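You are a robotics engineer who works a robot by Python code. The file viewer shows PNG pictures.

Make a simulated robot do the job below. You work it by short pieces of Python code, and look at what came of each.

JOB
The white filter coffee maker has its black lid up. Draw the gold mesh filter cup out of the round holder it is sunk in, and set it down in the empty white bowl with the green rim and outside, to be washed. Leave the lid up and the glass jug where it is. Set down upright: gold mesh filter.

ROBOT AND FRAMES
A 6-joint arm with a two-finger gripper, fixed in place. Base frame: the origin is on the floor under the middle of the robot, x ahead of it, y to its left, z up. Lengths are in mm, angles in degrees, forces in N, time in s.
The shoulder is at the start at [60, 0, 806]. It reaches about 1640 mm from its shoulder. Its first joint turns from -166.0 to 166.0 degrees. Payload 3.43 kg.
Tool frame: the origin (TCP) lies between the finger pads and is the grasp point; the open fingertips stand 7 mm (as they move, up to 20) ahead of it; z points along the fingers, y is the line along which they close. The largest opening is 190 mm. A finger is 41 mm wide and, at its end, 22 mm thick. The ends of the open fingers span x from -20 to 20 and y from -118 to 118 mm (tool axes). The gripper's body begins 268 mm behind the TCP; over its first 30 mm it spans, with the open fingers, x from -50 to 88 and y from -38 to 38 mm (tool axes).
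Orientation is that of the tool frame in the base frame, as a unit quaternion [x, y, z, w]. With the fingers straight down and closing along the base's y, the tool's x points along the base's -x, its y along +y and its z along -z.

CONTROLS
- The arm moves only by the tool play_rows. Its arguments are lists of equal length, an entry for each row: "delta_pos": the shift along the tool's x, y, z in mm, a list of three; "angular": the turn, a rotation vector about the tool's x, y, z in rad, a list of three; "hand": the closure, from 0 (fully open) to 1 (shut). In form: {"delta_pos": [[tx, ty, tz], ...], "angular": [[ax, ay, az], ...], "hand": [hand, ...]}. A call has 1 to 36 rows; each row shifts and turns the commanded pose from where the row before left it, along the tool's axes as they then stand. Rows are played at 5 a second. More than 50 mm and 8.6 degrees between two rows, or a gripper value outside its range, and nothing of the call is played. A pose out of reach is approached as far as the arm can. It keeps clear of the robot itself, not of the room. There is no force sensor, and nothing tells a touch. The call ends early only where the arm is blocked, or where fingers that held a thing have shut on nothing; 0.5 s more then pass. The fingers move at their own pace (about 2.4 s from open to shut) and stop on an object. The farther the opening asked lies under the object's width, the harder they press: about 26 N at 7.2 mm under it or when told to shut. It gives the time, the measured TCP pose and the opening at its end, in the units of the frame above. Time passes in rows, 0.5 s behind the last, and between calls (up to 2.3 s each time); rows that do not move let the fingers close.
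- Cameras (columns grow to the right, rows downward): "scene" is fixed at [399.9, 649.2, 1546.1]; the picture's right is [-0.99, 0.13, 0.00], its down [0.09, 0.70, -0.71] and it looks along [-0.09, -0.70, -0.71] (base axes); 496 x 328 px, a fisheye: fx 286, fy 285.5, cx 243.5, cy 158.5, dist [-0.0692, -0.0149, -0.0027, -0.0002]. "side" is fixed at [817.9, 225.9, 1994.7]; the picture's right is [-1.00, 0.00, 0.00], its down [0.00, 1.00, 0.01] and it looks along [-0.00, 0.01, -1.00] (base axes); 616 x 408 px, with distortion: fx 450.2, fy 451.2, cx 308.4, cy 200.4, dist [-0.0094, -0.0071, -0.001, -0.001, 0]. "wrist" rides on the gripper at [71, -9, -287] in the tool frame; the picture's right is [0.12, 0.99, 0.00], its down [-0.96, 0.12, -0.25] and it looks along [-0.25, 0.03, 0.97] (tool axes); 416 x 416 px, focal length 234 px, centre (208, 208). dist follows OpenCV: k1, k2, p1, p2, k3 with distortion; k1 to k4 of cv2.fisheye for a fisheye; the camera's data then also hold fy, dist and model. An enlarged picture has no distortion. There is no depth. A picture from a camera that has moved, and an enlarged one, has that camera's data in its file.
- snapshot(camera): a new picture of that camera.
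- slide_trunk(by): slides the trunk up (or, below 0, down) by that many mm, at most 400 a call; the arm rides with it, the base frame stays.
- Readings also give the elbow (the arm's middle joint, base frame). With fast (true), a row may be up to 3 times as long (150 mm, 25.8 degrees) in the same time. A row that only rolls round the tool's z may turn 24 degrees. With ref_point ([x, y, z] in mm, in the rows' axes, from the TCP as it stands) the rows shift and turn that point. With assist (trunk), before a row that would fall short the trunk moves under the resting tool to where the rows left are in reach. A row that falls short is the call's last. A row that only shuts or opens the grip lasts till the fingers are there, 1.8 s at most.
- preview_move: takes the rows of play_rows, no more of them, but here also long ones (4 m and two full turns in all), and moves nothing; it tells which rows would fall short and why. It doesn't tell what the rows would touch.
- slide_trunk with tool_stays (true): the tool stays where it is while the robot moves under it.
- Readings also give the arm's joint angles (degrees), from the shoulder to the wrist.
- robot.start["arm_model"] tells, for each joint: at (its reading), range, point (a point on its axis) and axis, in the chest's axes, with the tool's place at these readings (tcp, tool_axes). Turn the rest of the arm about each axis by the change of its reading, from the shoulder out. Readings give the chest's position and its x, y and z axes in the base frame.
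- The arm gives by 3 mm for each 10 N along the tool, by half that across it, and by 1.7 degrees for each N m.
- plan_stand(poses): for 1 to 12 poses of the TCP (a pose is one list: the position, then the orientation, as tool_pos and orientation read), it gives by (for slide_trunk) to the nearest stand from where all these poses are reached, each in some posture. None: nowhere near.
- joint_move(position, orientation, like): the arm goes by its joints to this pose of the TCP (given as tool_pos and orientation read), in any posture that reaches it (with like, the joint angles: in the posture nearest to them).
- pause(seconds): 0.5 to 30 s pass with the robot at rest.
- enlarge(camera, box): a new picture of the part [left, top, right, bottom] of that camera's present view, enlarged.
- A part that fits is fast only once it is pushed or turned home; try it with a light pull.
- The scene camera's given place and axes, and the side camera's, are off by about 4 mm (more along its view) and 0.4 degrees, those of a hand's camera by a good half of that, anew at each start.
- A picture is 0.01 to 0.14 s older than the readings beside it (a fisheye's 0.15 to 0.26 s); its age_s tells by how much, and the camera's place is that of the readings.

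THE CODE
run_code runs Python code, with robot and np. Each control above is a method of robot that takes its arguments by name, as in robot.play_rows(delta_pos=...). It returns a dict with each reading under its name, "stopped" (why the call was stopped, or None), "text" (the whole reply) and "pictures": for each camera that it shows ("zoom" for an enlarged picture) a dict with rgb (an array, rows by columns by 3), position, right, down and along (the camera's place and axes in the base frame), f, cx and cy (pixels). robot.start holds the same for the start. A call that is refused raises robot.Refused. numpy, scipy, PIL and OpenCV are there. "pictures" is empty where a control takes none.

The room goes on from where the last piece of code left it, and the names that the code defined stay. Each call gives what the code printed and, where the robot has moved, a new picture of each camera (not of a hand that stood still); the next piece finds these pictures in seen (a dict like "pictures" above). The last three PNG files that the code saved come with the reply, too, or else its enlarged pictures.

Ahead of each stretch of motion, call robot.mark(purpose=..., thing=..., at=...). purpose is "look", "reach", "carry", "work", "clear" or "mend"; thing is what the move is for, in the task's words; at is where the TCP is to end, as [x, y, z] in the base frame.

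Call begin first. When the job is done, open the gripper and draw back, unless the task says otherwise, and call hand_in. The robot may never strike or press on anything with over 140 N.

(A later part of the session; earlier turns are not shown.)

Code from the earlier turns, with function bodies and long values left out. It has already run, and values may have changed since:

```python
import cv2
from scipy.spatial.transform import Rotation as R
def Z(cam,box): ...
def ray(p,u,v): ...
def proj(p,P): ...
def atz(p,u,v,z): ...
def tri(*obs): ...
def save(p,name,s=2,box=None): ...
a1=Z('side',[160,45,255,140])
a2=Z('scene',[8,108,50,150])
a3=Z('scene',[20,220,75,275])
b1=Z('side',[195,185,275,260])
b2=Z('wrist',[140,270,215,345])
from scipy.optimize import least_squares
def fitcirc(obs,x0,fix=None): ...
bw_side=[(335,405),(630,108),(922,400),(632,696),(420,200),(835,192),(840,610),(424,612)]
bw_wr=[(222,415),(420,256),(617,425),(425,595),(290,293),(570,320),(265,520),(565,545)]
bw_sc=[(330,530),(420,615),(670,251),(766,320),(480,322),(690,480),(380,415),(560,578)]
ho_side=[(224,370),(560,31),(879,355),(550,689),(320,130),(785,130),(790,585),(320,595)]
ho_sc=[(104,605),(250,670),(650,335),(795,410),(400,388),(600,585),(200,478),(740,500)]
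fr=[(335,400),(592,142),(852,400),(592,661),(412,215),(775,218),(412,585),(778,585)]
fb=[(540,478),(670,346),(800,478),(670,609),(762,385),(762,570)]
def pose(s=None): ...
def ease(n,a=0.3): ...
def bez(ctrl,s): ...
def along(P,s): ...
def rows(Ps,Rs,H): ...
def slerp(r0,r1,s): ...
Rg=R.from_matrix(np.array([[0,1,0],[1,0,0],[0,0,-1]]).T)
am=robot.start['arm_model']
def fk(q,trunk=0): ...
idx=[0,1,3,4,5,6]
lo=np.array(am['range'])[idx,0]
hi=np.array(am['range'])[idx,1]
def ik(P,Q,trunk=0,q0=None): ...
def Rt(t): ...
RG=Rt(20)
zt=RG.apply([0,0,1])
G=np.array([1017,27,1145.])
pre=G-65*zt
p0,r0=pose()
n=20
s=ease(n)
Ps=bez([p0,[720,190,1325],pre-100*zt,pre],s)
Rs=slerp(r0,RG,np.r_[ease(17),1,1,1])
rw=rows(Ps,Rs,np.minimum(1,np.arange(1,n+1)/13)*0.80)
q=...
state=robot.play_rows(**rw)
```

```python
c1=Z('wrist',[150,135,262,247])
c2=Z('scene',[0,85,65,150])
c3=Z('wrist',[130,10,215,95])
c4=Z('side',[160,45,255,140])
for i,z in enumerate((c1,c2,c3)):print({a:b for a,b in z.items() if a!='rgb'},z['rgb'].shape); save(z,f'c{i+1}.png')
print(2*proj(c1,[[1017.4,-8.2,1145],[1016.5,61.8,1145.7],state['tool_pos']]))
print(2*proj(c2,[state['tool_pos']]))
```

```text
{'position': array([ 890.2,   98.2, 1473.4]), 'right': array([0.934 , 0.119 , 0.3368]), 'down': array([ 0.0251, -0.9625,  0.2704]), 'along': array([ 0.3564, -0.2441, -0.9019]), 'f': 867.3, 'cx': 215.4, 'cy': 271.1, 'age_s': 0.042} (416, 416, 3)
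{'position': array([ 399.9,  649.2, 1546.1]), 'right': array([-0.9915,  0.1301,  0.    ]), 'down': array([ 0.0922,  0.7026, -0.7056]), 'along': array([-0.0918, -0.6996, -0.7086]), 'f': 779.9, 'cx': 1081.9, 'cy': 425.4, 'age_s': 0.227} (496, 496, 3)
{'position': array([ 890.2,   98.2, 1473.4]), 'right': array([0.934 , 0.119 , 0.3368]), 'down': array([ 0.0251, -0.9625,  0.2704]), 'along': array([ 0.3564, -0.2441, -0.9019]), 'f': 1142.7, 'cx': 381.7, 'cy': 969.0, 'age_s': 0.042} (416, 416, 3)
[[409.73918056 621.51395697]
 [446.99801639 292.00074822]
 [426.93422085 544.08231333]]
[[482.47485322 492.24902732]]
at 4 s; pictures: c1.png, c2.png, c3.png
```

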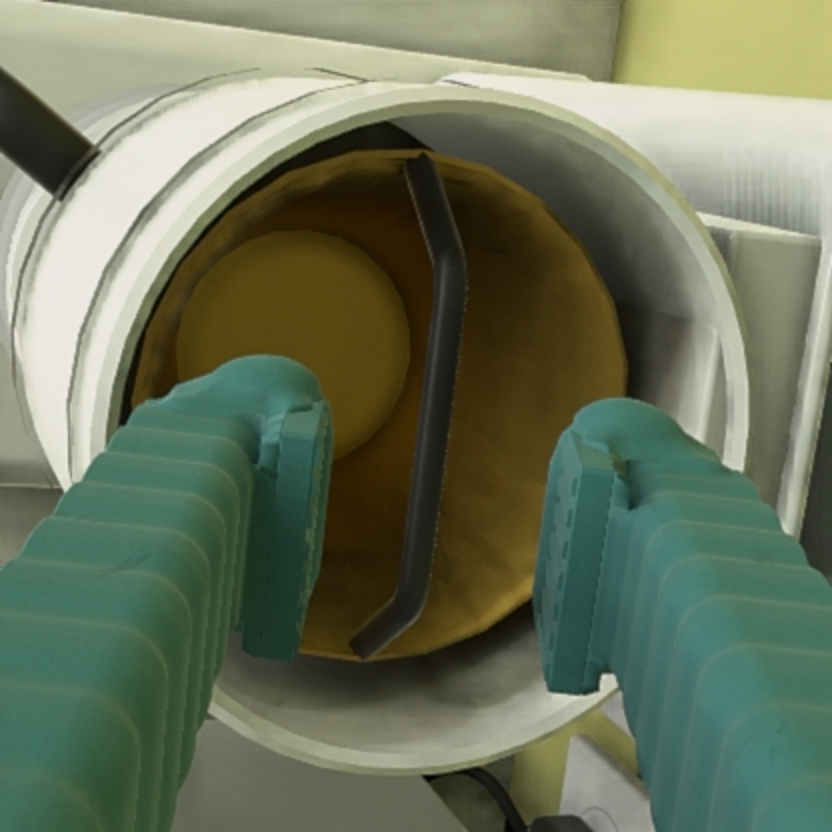

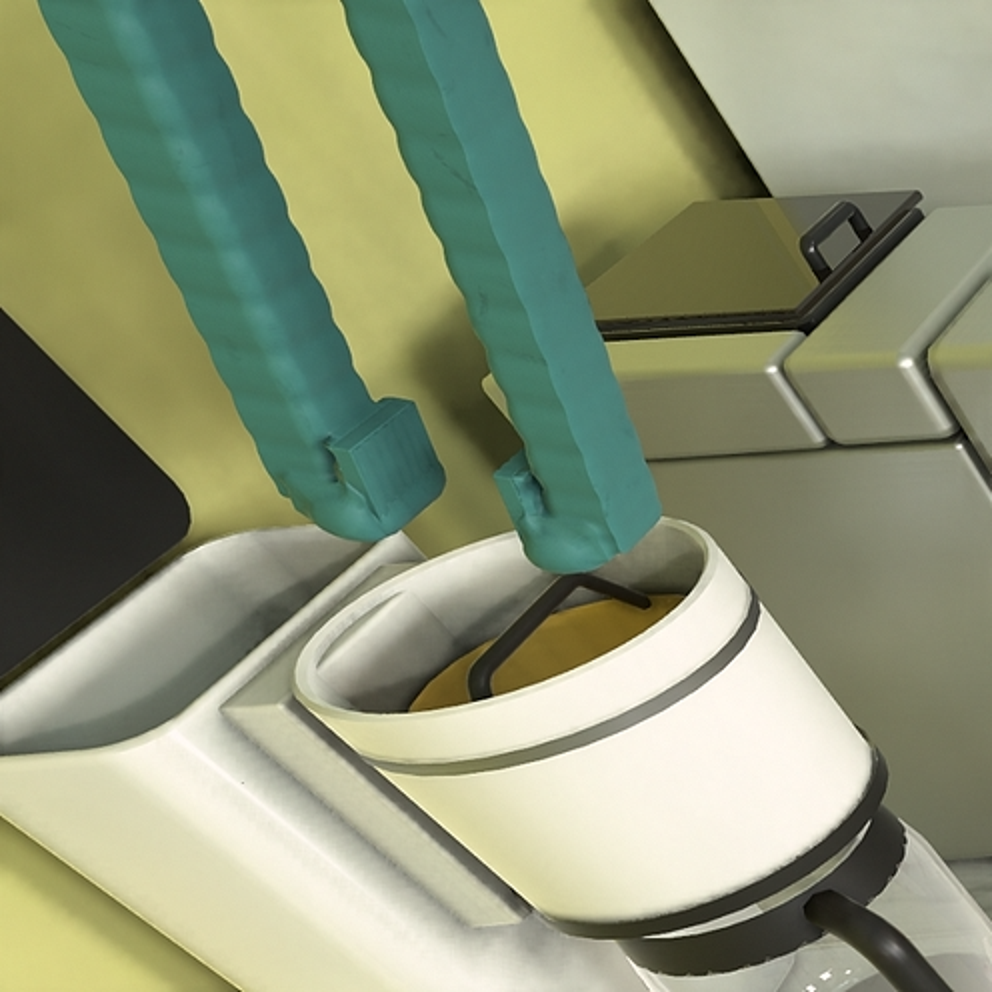

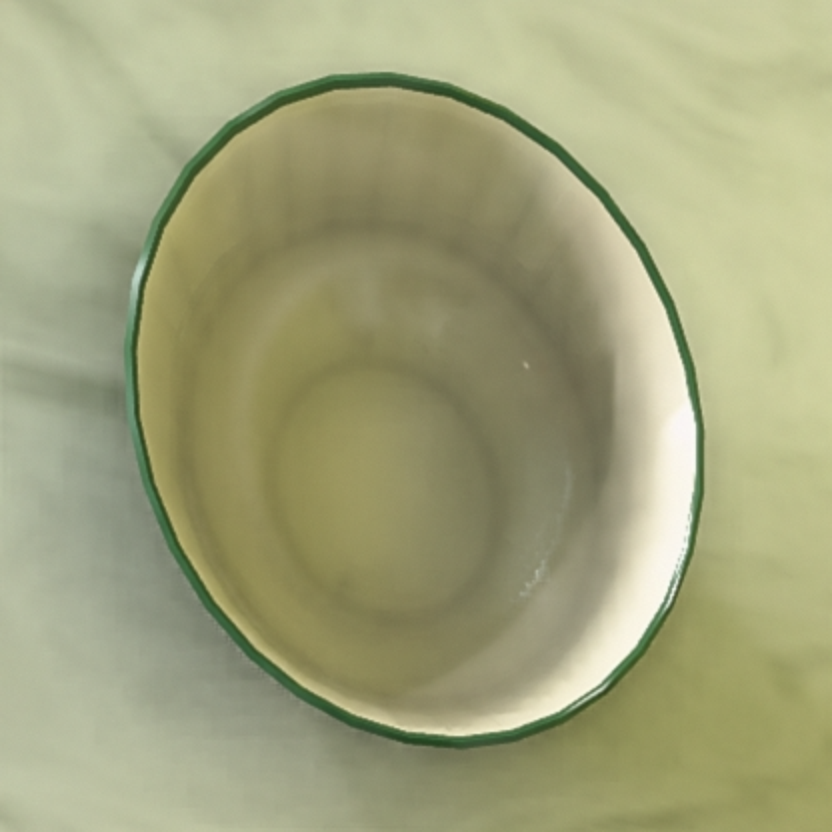

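```python
save(c4,'c4.png')
pS,rS=pose(robot.start);p1,r1=pose()
def cam(p,kind,x,rt=None):
    o={'side':0,'scene':6,'wrist':12}[kind];dt=x[o:o+3];dr=np.radians(x[o+3:o+6])
    if rt is not None: dt=rt.apply(dt);dr=rt.apply(dr)
    Q=R.from_rotvec(dr);c=dict(p);c['position']=p['position']+dt
    for k in('right','down','along'):c[k]=Q.apply(p[k])
    return c
def rp(c,P,uv):
    o,d=ray(c,uv[0]/2,uv[1]/2);return list(np.cross(np.array(P)-o,d))
def rc(c,C,pts):
    th=np.linspace(0,2*np.pi,1441);P=np.c_[C[0]+C[3]*np.cos(th),C[1]+C[3]*np.sin(th),C[2]+0*th]
    U=2*proj(c,P);sc=((np.array(C[:3])-c['position'])@c['along'])/(2*c['f']);out=[]
    for uv in pts:
        i=min(np.argmin(np.linalg.norm(U-uv,axis=1)),1439);t=U[i+1]-U[i];t/=np.linalg.norm(t);e=uv-U[i];out.append((t[0]*e[1]-t[1]*e[0])*sc)
    return out
bw_w1=[(375,78),(130,350),(460,742),(700,450),(232,128),(600,190),(612,684),(215,612)]
ho_w1=[(435,84),(749,400),(400,775),(635,148),(220,190),(250,738),(96,380)]
fr_w1=[(420,149),(627,380),(365,660),(545,202),(240,199),(500,620),(140,340)]
fb_w1=[(300,230),(410,340),(177,340),(378,264),(213,264),(370,438)]
def res(x):
    S=lambda p:cam(p,'side',x);C=lambda p:cam(p,'scene',x);W0=lambda p:cam(p,'wrist',x,rS);W1=lambda p:cam(p,'wrist',x,r1)
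    fx,fy,zb,hb,zh,rh,zr,rr,zo,ro,bx,by,bz,br,bf=x[18:]
    r=list(x[:18]/np.array([3,3,4,.3,.3,.3,3,3,3,.3,.3,.3,1.7,1.7,2.5,.17,.17,.17])*.6)
    A=[fx,fy-hb,zb];B=[fx,fy+hb,zb]
    r+=rp(S(a1),A,(566,213))+rp(C(a2),A,(558,437))+rp(W1(c1),A,(408,608))
    r+=rp(S(a1),B,(565,540))+rp(C(a2),B,(405,592))+rp(W1(c1),B,(452,270))
    H=[fx,fy,zh,rh];r+=rc(S(a1),H,ho_side)+rc(C(a2),H,ho_sc)+rc(W1(c1),H,ho_w1)
    F=[fx,fy,zr,rr];r+=rc(S(a1),F,fr)+rc(C(a2),F,[(295,650),(340,592),(400,553),(540,492),(620,473),(720,466)])+rc(W1(c1),F,fr_w1)
    O=[fx,fy,zo,ro];r+=rc(S(a1),O,fb)+rc(W1(c1),O,fb_w1)
    Bw=[bx,by,bz,br];r+=rc(S(b1),Bw,bw_side)+rc(C(a3),Bw,bw_sc)+rc(W0(b2),Bw,bw_wr)+rc(W1(c3),Bw,bw_w1)
    r+=list(.5*np.array(rp(S(b1),[bx,by,bf],(668,388))+rp(W0(b2),[bx,by,bf],(440,330))+rp(W1(c3),[bx,by,bf],(383,492))))
    r+=rp(W1(c1),p1+r1.apply([0,0,-11]),(439.5,563))
    return r
sol=least_squares(res,np.r_[np.zeros(18),1017,27,1145,35,1151,72,1118,58,1040,32,994,294,875,66,821],loss='soft_l1',diff_step=None)
X=sol.x;print(X[:18].round(2));print(dict(zip('fx fy zb hb zh rh zr rr zo ro bx by bz br bf'.split(),X[18:].round(1))));print(np.abs(sol.fun).max(),np.std(sol.fun))
```

```text
[-3.02  5.15 -6.04 -0.01 -0.22  0.1   3.6  -0.16  1.47  0.31  0.12 -0.26
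  0.06 -1.05  0.38  0.21 -0.04 -0.17]
{'fx': np.float64(1015.3), 'fy': np.float64(30.7), 'zb': np.float64(1144.0), 'hb': np.float64(35.0), 'zh': np.float64(1150.9), 'rh': np.float64(71.0), 'zr': np.float64(1117.2), 'rr': np.float64(57.7), 'zo': np.float64(1037.1), 'ro': np.float64(31.8), 'bx': np.float64(993.2), 'by': np.float64(295.9), 'bz': np.float64(875.7), 'br': np.float64(66.2), 'bf': np.float64(822.8)}
2.415661059654733 0.5634031909876618
at 4 s; pictures: c4.png
```

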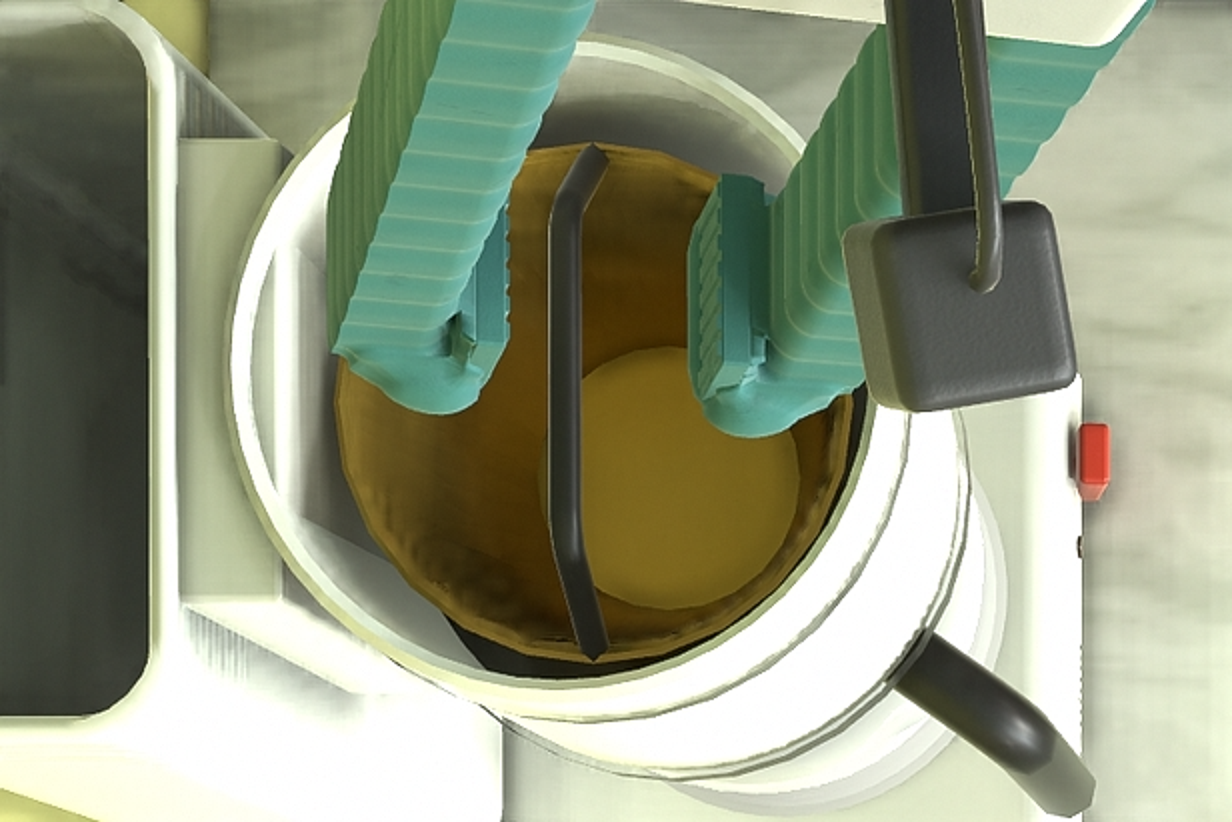

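```python
for a,b in (((343,450),(582,465)),((412,402),(553,692))):
    P,e=tri((cam(c2,'scene',X),a[0]/2,a[1]/2),(cam(c1,'wrist',X,r1),b[0]/2,b[1]/2));print('pad top edge in tool',r1.inv().apply(P-p1).round(1),e)
G=np.array([1015.3,30.5,1144.])
p,r=pose();n=8;s=ease(n,.45)
rw=rows(bez([p,G],s),slerp(r,RG,s),[0.875]*n)
robot.mark(purpose='reach',thing='gold mesh filter',at=G.tolist())
state=robot.play_rows(**rw);print(state['text'])
d1=Z('wrist',[140,140,276,276]);d2=Z('scene',[0,95,60,155]);d3=Z('side',[160,45,255,140])
for i,z in enumerate((d1,d2,d3)): save(z,f'd{i+1}.png')
```

```text
pad top edge in tool [ 22.2  20.  -25.4] [np.float64(0.5), np.float64(0.5)]
pad top edge in tool [-15.9  20.4 -23.7] [np.float64(0.1), np.float64(0.1)]
time: 6.3
tool_pos: [1016.0, 32.1, 1143.3]
orientation: [0.696, 0.696, 0.124, 0.124]
finger_gap: 24.1
joint angles: [-2.2, 21.8, 0.0, 63.7, -0.7, 74.5, 92.2]
elbow: [369.6, 12.6, 1447.1]
joints allow a turn about the tool's z of: [80.0, -260.0]
trunk travel left (down, up): [-181.0, 59.0]
chest position: [-0.1, -0.1, 806.4]
chest axes: [[1.0, 0.0, -0.0001], [0.0, 1.0, -0.0001], [0.0001, 0.0001, 1.0]]
at 6 s; pictures: scene, wrist, side, d1.png, d2.png, d3.png
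```

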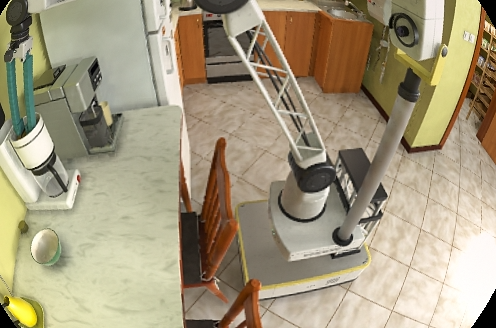

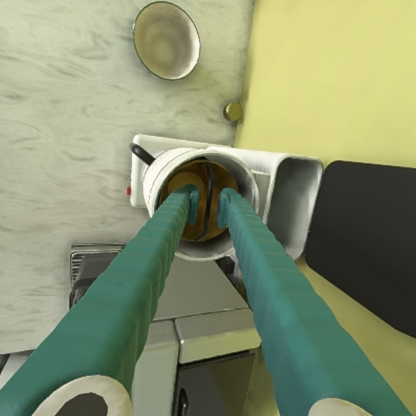

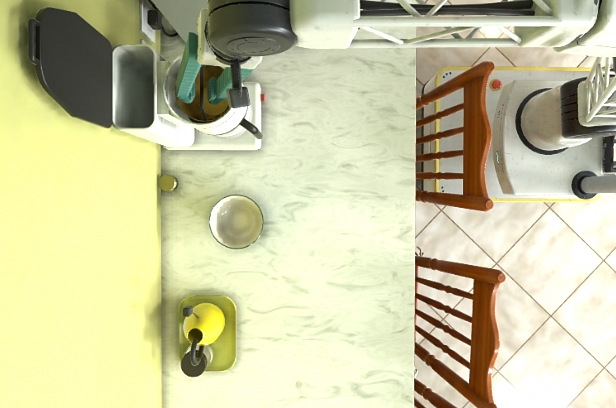

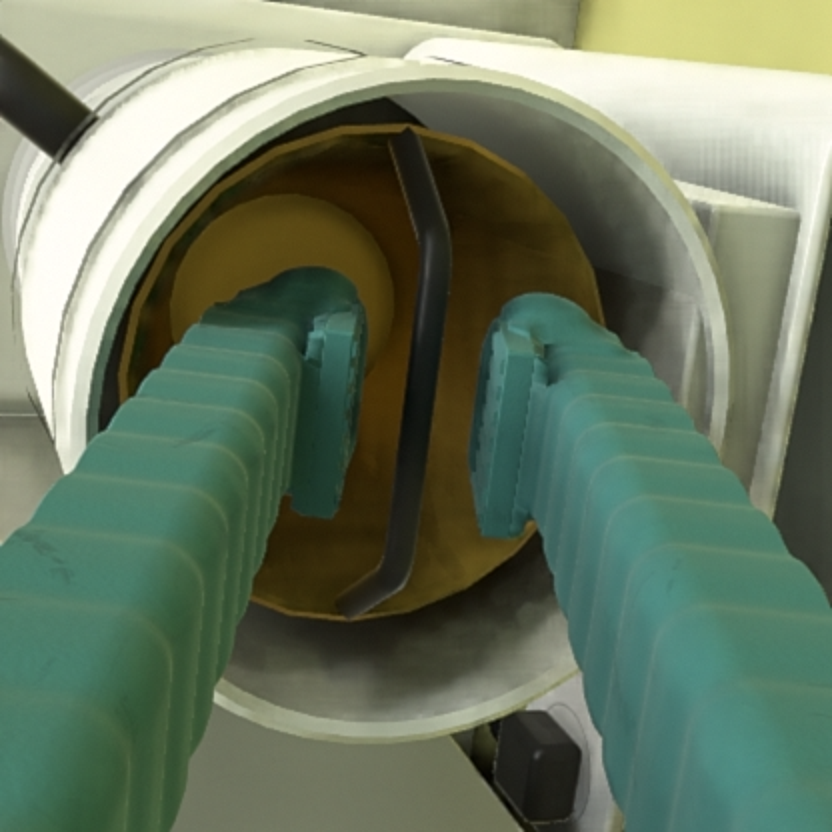

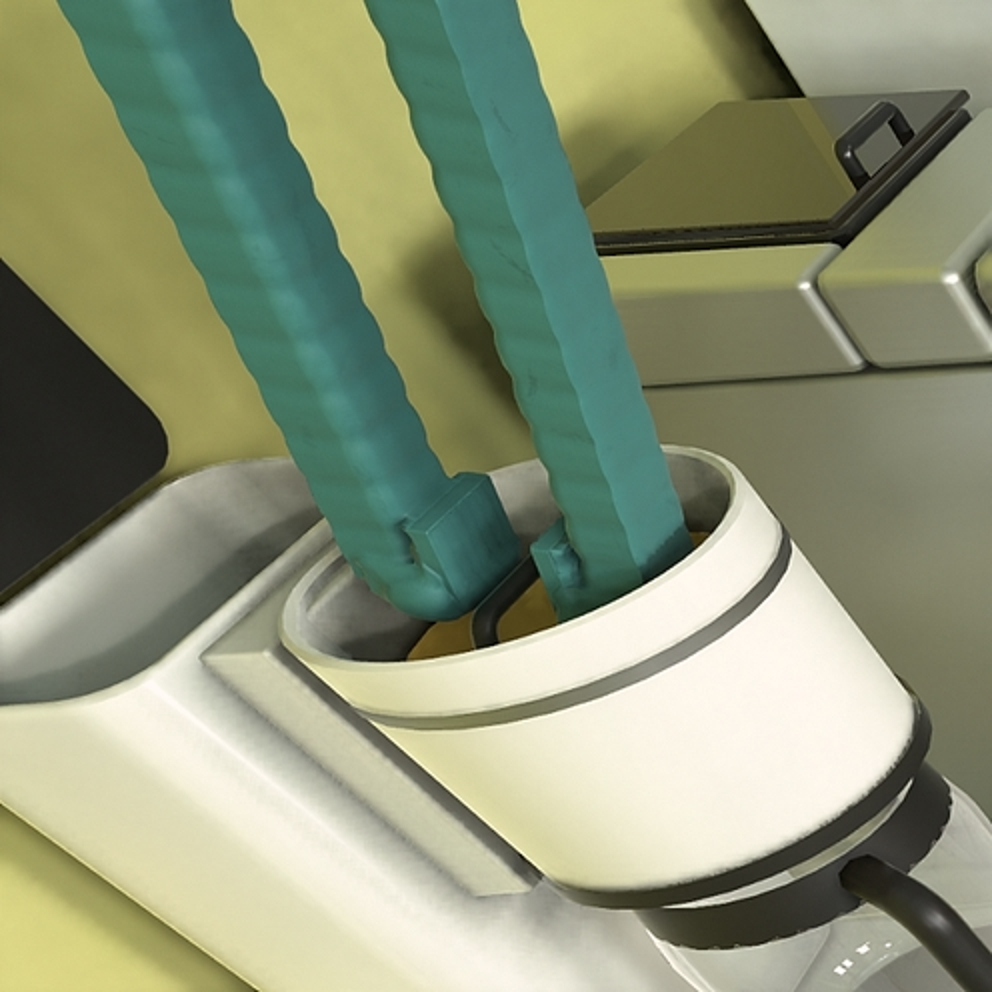

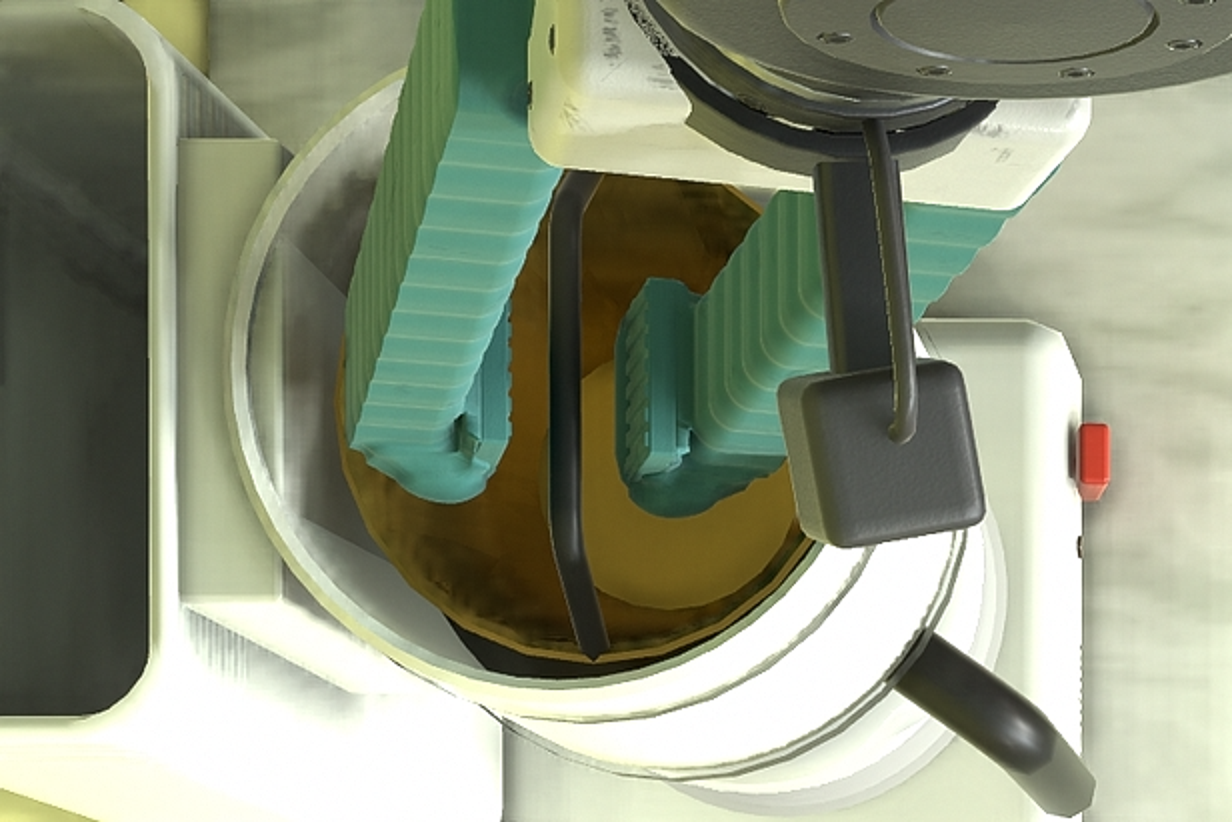

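```python
p2,r2=pose()
def onplane(c,uv,y):
    o,d=ray(c,uv[0]/2,uv[1]/2);o=r2.inv().apply(o-p2);d=r2.inv().apply(d);return (o+d*(y-o[1])/d[1]).round(1)
cs=cam(d2,'scene',X);cw=cam(d1,'wrist',X,r2)
for uv in [(422,533),(487,477),(519,555),(464,607),(445,620)]:print(uv,onplane(cs,uv,12.5))
print('near pad top',onplane(cs,(532,548),-12.5))
P,e=tri((cs,485/2,612/2),(cw,435/2,238/2));print('bail corner',P,r2.inv().apply(P-p2).round(1),e)
P,e=tri((cs,422/2,533/2),(cw,508/2,352/2));print('pad',r2.inv().apply(P-p2).round(1),e)
```

```text
(422, 533) [ 24.1  12.5 -31.5]
(487, 477) [-13.4  12.5 -30.2]
(519, 555) [-13.2  12.5   7.1]
(464, 607) [20.7 12.5  6.1]
(445, 620) [30.9 12.5  4.1]
near pad top [ 15.1 -12.5 -24.3]
bail corner [1011.    67.4 1148.7] [35.3 -2.8 -6.8] [np.float64(1.1), np.float64(1.1)]
pad [ 19.9  14.4 -28.2] [np.float64(1.0), np.float64(1.0)]
at 6 s; pictures: none, as the robot has not moved
```

```python
state=robot.play_rows(delta_pos=[[0,0,0]],angular=[[0,0,0]],hand=[1.0]);print(state['text'])
e1=Z('wrist',[140,140,276,276]);e2=Z('scene',[0,95,60,155])
for i,z in enumerate((e1,e2)): save(z,f'e{i+1}.png')
```

```text
time: 7.5
tool_pos: [1016.0, 32.2, 1143.3]
orientation: [0.696, 0.696, 0.124, 0.124]
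finger_gap: 3.2
joint angles: [-2.2, 21.8, 0.0, 63.7, -0.7, 74.4, 92.2]
elbow: [369.6, 12.6, 1447.1]
joints allow a turn about the tool's z of: [80.0, -260.0]
trunk travel left (down, up): [-181.0, 59.0]
chest position: [-0.1, -0.1, 806.4]
chest axes: [[1.0, 0.0, -0.0001], [0.0, 1.0, -0.0001], [0.0001, 0.0001, 1.0]]
at 8 s; pictures: scene, wrist, side, e1.png, e2.png
```

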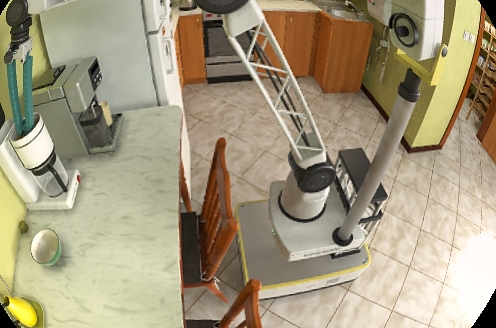

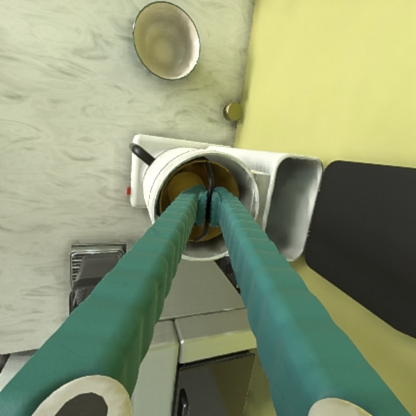

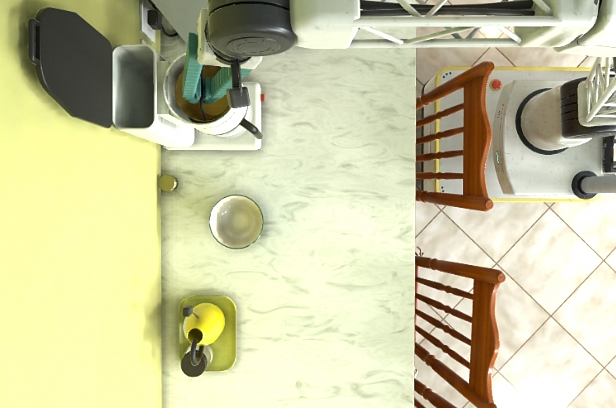

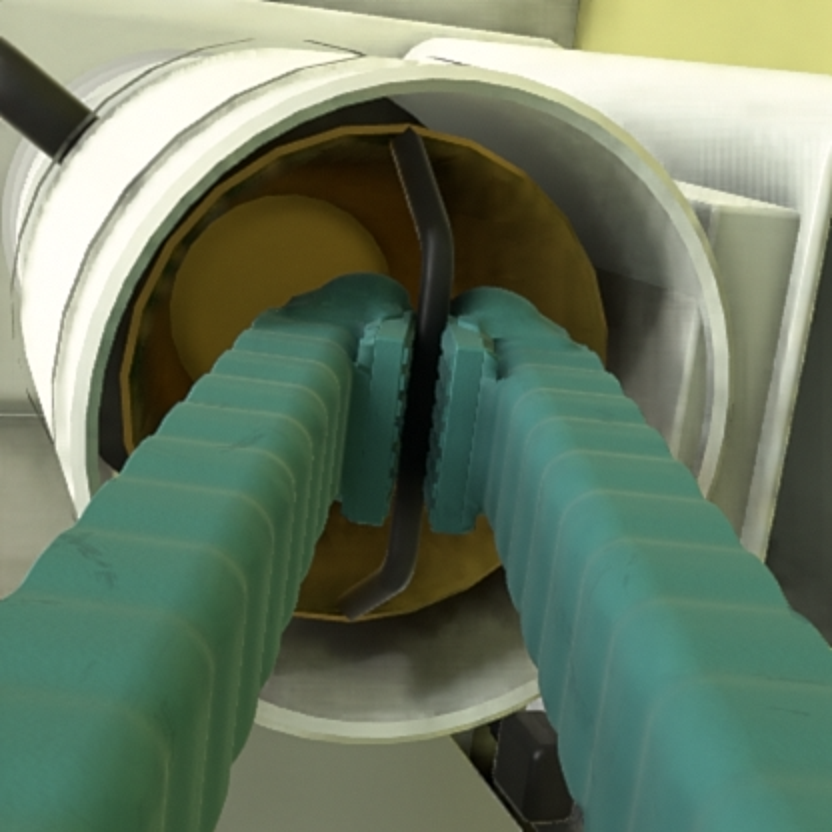

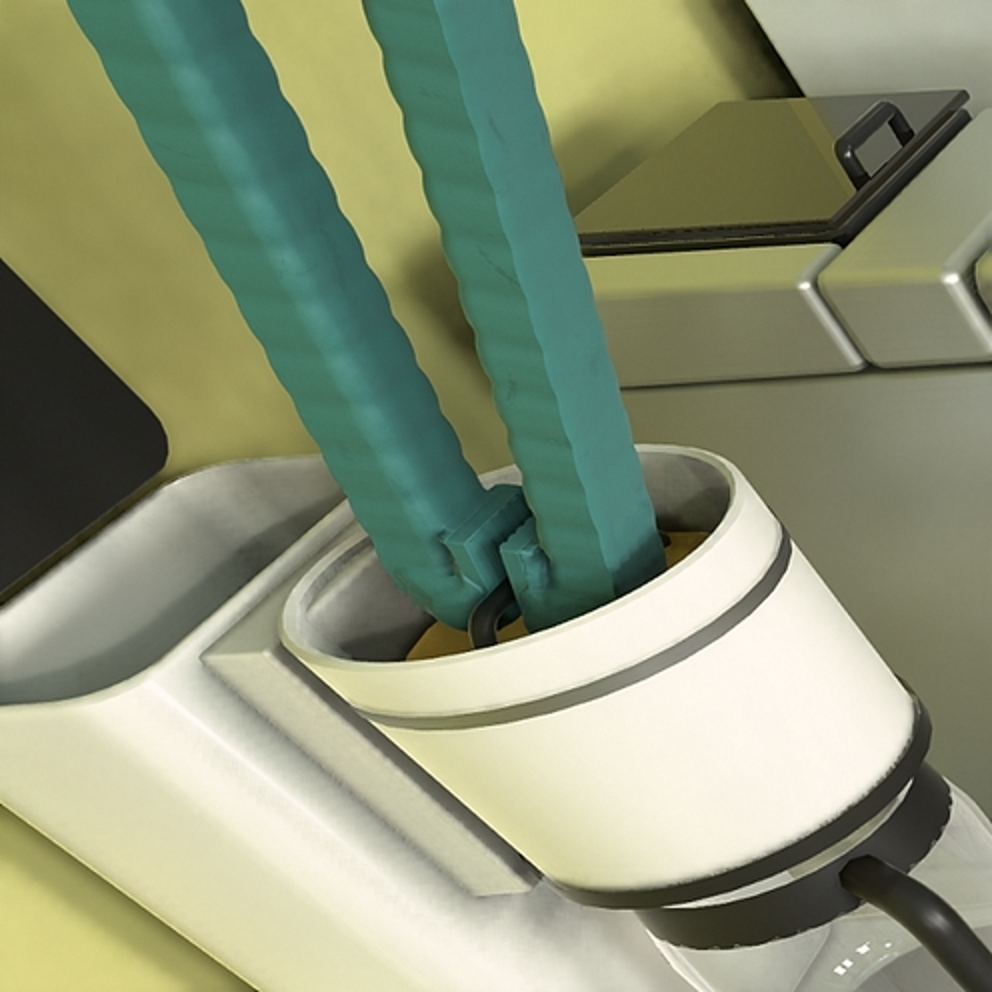

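```python
p,r=pose();pG=p.copy();n=11;s=ease(n,.45)
top=p+[0,0,142]
rw=rows(bez([p,top],s),[r]*n,[1]*n)
pv=robot.preview_move(**rw)['text'];print(pv)
if 'every row' in pv:
    robot.mark(purpose='carry',thing='gold mesh filter',at=top.round(1).tolist())
    state=robot.play_rows(**rw);print(state['text'])
    f1=Z('wrist',[140,140,276,276]);f2=Z('scene',[0,75,70,145]);f3=Z('side',[130,20,255,145])
    for i,z in enumerate((f1,f2,f3)): save(z,f'f{i+1}.png')
```

```text
every row is in reach
time: 10.2
tool_pos: [1016.9, 30.9, 1283.7]
orientation: [0.696, 0.696, 0.124, 0.124]
finger_gap: 3.2
joint angles: [-2.2, 27.8, 0.0, 36.7, -0.7, 95.4, 91.9]
elbow: [431.4, 16.7, 1410.6]
joints allow a turn about the tool's z of: [80.0, -260.0]
trunk travel left (down, up): [-181.0, 59.0]
chest position: [-0.1, -0.1, 806.4]
chest axes: [[1.0, 0.0, -0.0001], [0.0, 1.0, 0.0], [0.0001, 0.0, 1.0]]
at 10 s; pictures: scene, wrist, side, f1.png, f2.png, f3.png
```

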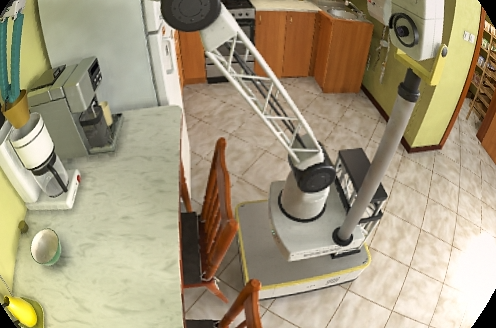

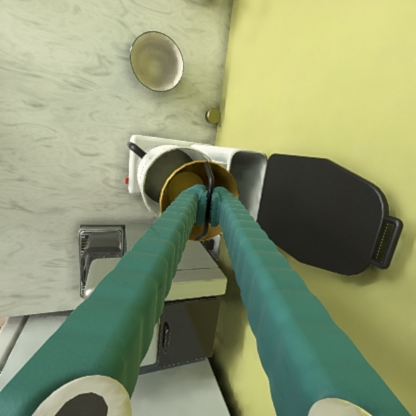

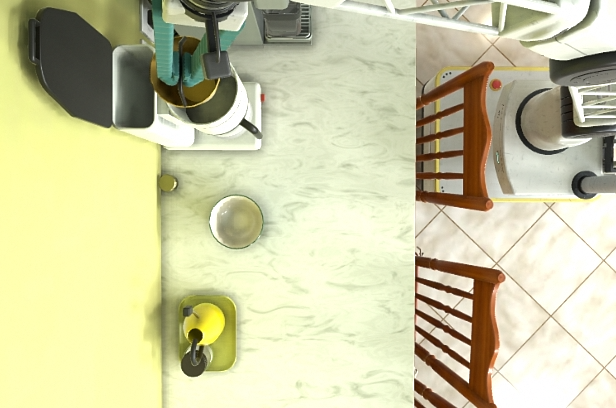

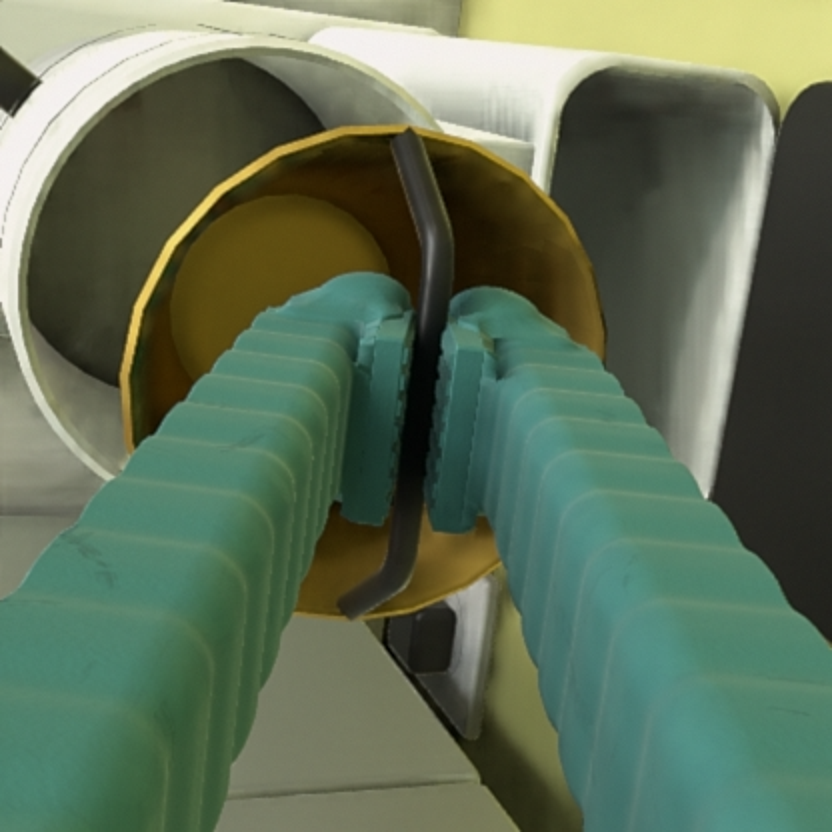

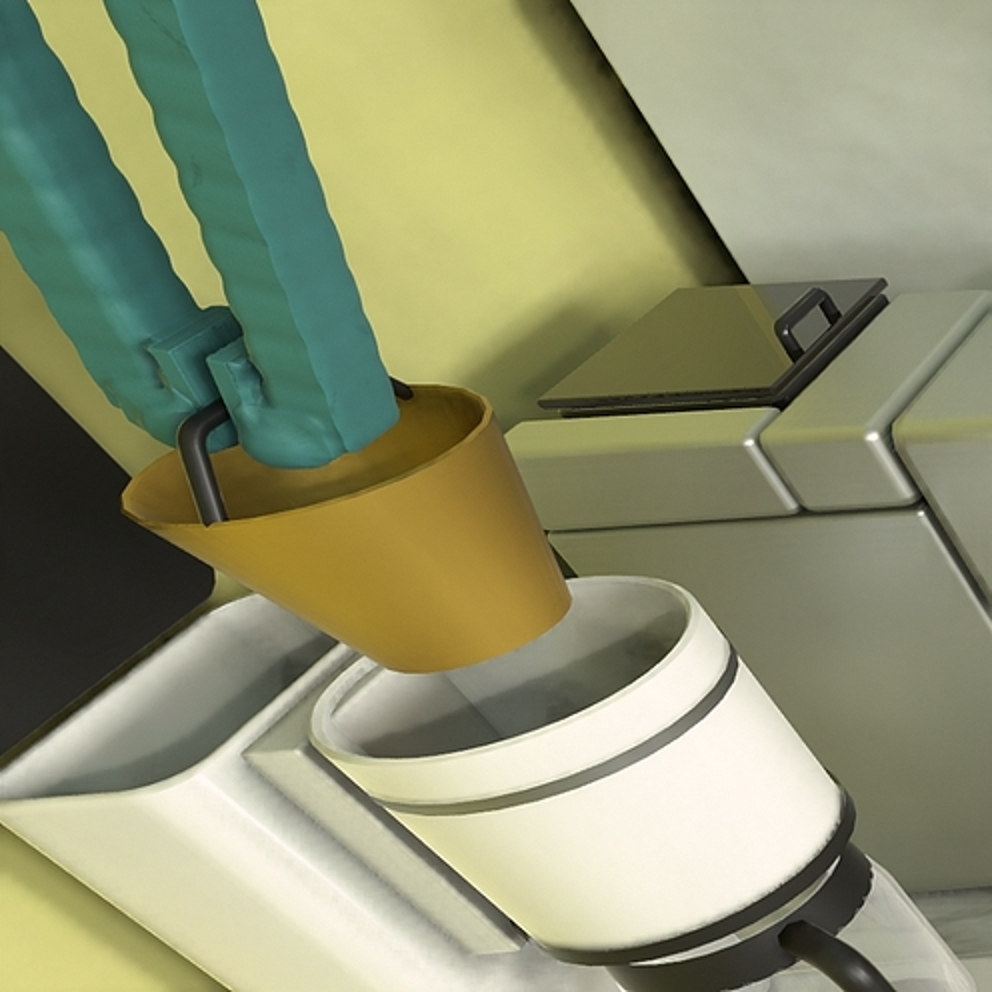

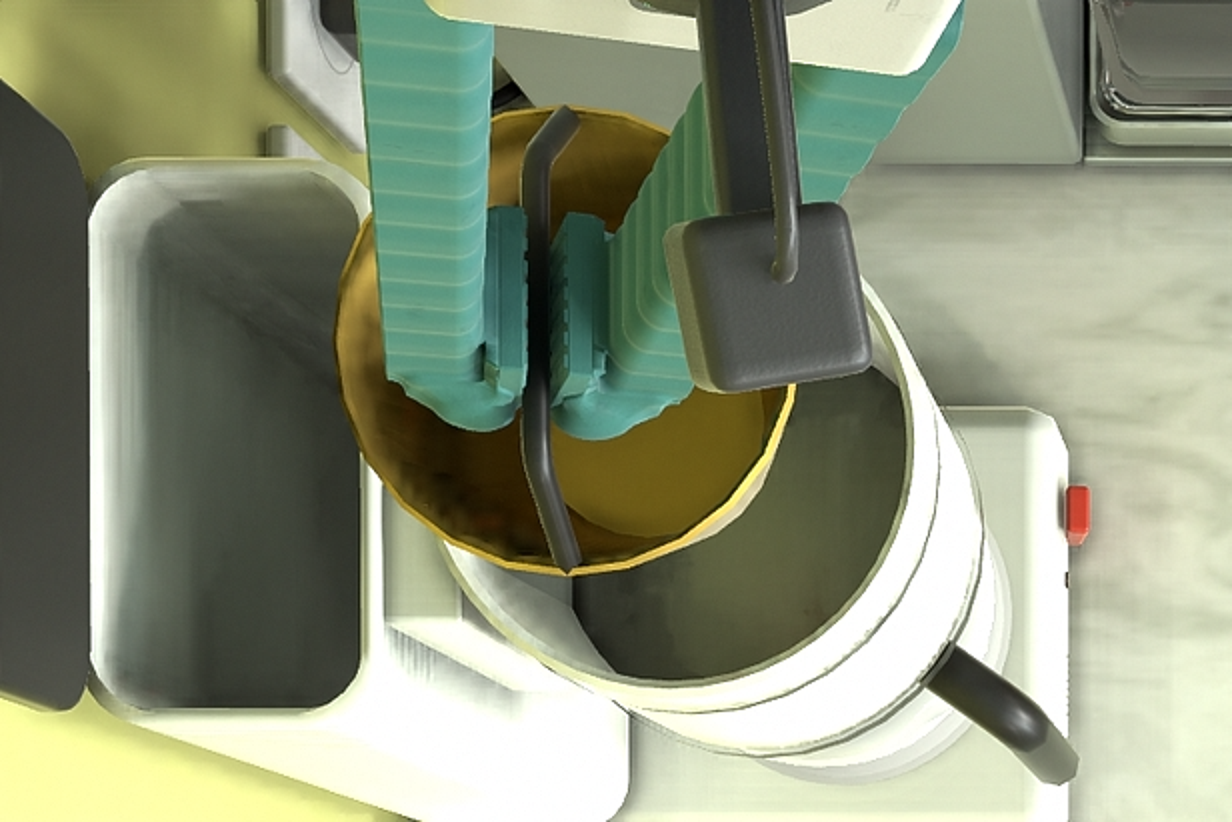

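```python
p3,r3=pose()
cs=cam(f2,'scene',X)
off=np.array([1015.3,30.7,0])-pG*[1,1,0]
cx_,cy_=(p3+off)[:2]
rim=[(122,498),(140,472),(130,520),(200,527),(300,507),(400,476),(470,444),(494,412),(470,389),(420,384)]
bot=[(392,669),(420,673),(460,668),(500,655),(540,634),(565,614),(572,598)]
sf=least_squares(lambda q:rc(cs,[q[0],q[1],q[2],57.7],rim)+rc(cs,[q[0],q[1],q[3],q[4]],bot)+[q[0]-cx_,q[1]-cy_],[cx_,cy_,1258,1176,34]);print(sf.x.round(1),np.abs(sf.fun).max(),'bottom under TCP',p3[2]-sf.x[3])
# counter height by texture matching
g1=Z('side',[215,160,400,290]);g2=Z('scene',[55,200,165,300]);g3=Z('wrist',[10,10,140,140])
def ortho(c,z):
    xs,ys=np.meshgrid(np.arange(740,900,1.),np.arange(180,330,1.))
    U=proj(c,np.c_[xs.ravel(),ys.ravel(),np.full(xs.size,z)]).astype(np.float32)
    g=cv2.remap(c['rgb'].astype(np.float32).mean(2),U[:,0].reshape(xs.shape),U[:,1].reshape(xs.shape),cv2.INTER_LINEAR,borderMode=cv2.BORDER_REPLICATE)
    return cv2.GaussianBlur(g,(0,0),1.2)-cv2.GaussianBlur(g,(0,0),6)
for z in (812,816,820,824):
    A=ortho(cam(g1,'side',X),z);o=[]
    for c in (cam(g2,'scene',X),cam(g3,'wrist',X,r3)):
        m=cv2.matchTemplate(ortho(c,z),A[15:-15,15:-15],cv2.TM_CCOEFF_NORMED);_,v,_,l=cv2.minMaxLoc(m);o.append((round(v,2),l[0]-15,l[1]-15))
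    print(z,o)
B=np.array([993.2,295.9,0])-off
hov=np.array([B[0],B[1],960.])
n=20;s=ease(n,.4)
Ps=bez([p3,p3+[-8,130,22],[B[0],B[1],1310],[B[0],B[1],1180],[B[0],B[1],1080],hov],s)
print(Ps.round(0))
rw=rows(Ps,[r3]*n,[1]*n);print(np.linalg.norm(rw['delta_pos'],axis=1).round(0));print(robot.preview_move(**rw)['text'])
```

```text
[1016.5   29.7 1256.7 1171.4   34.5] 1.8207414603011594 bottom under TCP 112.31950799187257
812 [(0.97, 3, -4), (0.98, -3, 2)]
816 [(0.97, 1, -1), (0.97, -2, 2)]
820 [(0.98, -1, 1), (0.98, -2, 1)]
824 [(0.98, -4, 3), (0.98, -1, 0)]
[[1017.   34. 1284.]
 [1016.   45. 1286.]
 [1015.   63. 1289.]
 [1013.   86. 1291.]
 [1011.  115. 1293.]
 [1008.  147. 1292.]
 [1005.  182. 1286.]
 [1002.  217. 1273.]
 [ 999.  246. 1251.]
 [ 997.  268. 1221.]
 [ 996.  282. 1186.]
 [ 995.  290. 1150.]
 [ 994.  294. 1113.]
 [ 994.  296. 1077.]
 [ 994.  297. 1045.]
 [ 994.  297. 1016.]
 [ 994.  297.  992.]
 [ 994.  297.  974.]
 [ 994.  297.  964.]
 [ 994.  297.  960.]]
[ 4. 11. 18. 24. 29. 33. 36. 37. 37. 37. 37. 37. 37. 36. 33. 29. 24. 18.
 11.  4.]
every row is in reach
at 10 s; pictures: scene, wrist, side, 038_zoom.png, 039_zoom.png, 040_zoom.png
```

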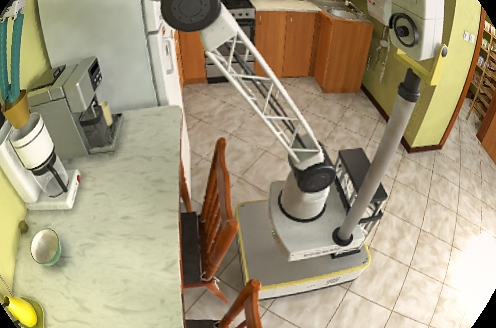

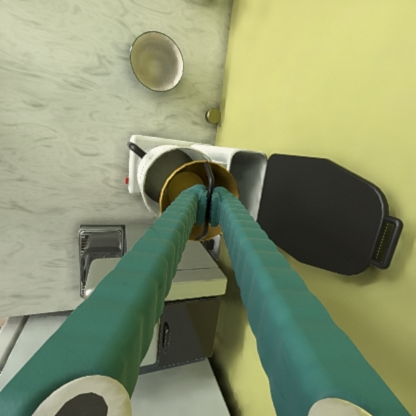

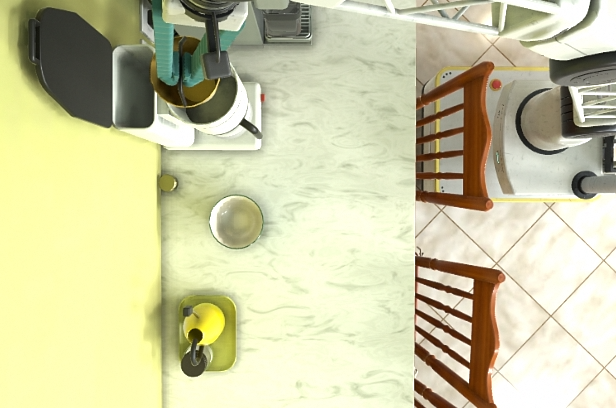

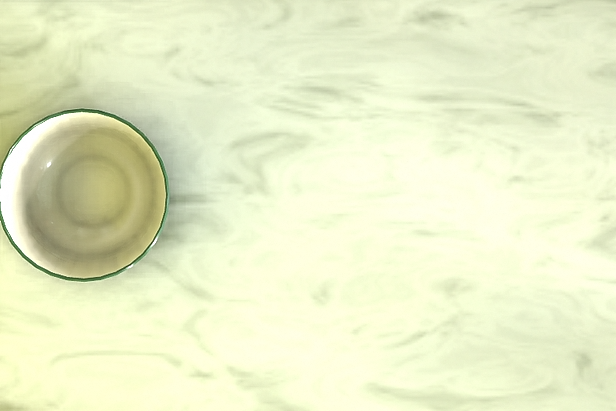

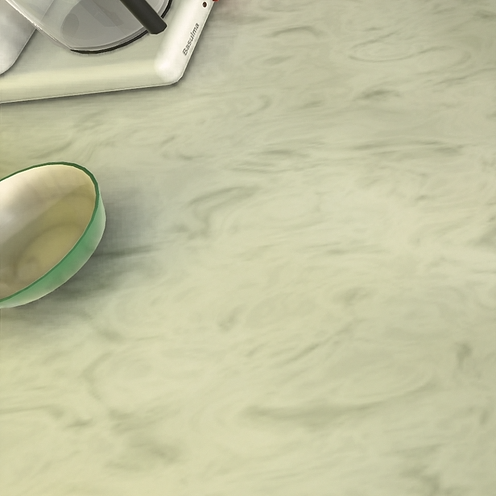

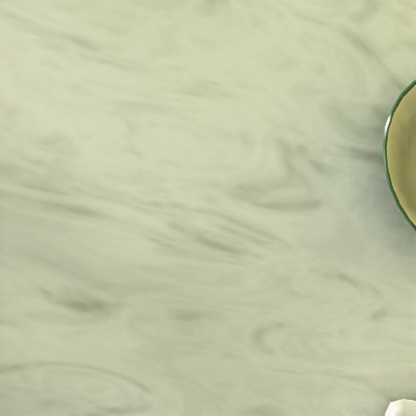

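```python
robot.mark(purpose='carry',thing='gold mesh filter',at=hov.round(1).tolist())
state=robot.play_rows(**rw);print(state['text'])
h1=Z('wrist',[135,135,271,271]);h2=Z('scene',[12,212,77,277]);h3=Z('side',[190,180,275,265])
for i,z in enumerate((h1,h2,h3)): save(z,f'h{i+1}.png')
```

```text
time: 14.7
tool_pos: [989.9, 297.7, 960.3]
orientation: [0.696, 0.696, 0.124, 0.124]
finger_gap: 3.2
joint angles: [-20.7, 24.3, 0.0, 80.2, -8.3, 56.9, 114.0]
elbow: [373.4, 116.6, 1432.5]
joints allow a turn about the tool's z of: [50.0, -280.0]
trunk travel left (down, up): [-181.0, 59.0]
chest position: [-0.1, 0.0, 806.4]
chest axes: [[1.0, 0.0, -0.0001], [0.0, 1.0, -0.0002], [0.0001, 0.0002, 1.0]]
at 15 s; pictures: scene, wrist, side, h1.png, h2.png, h3.png
```

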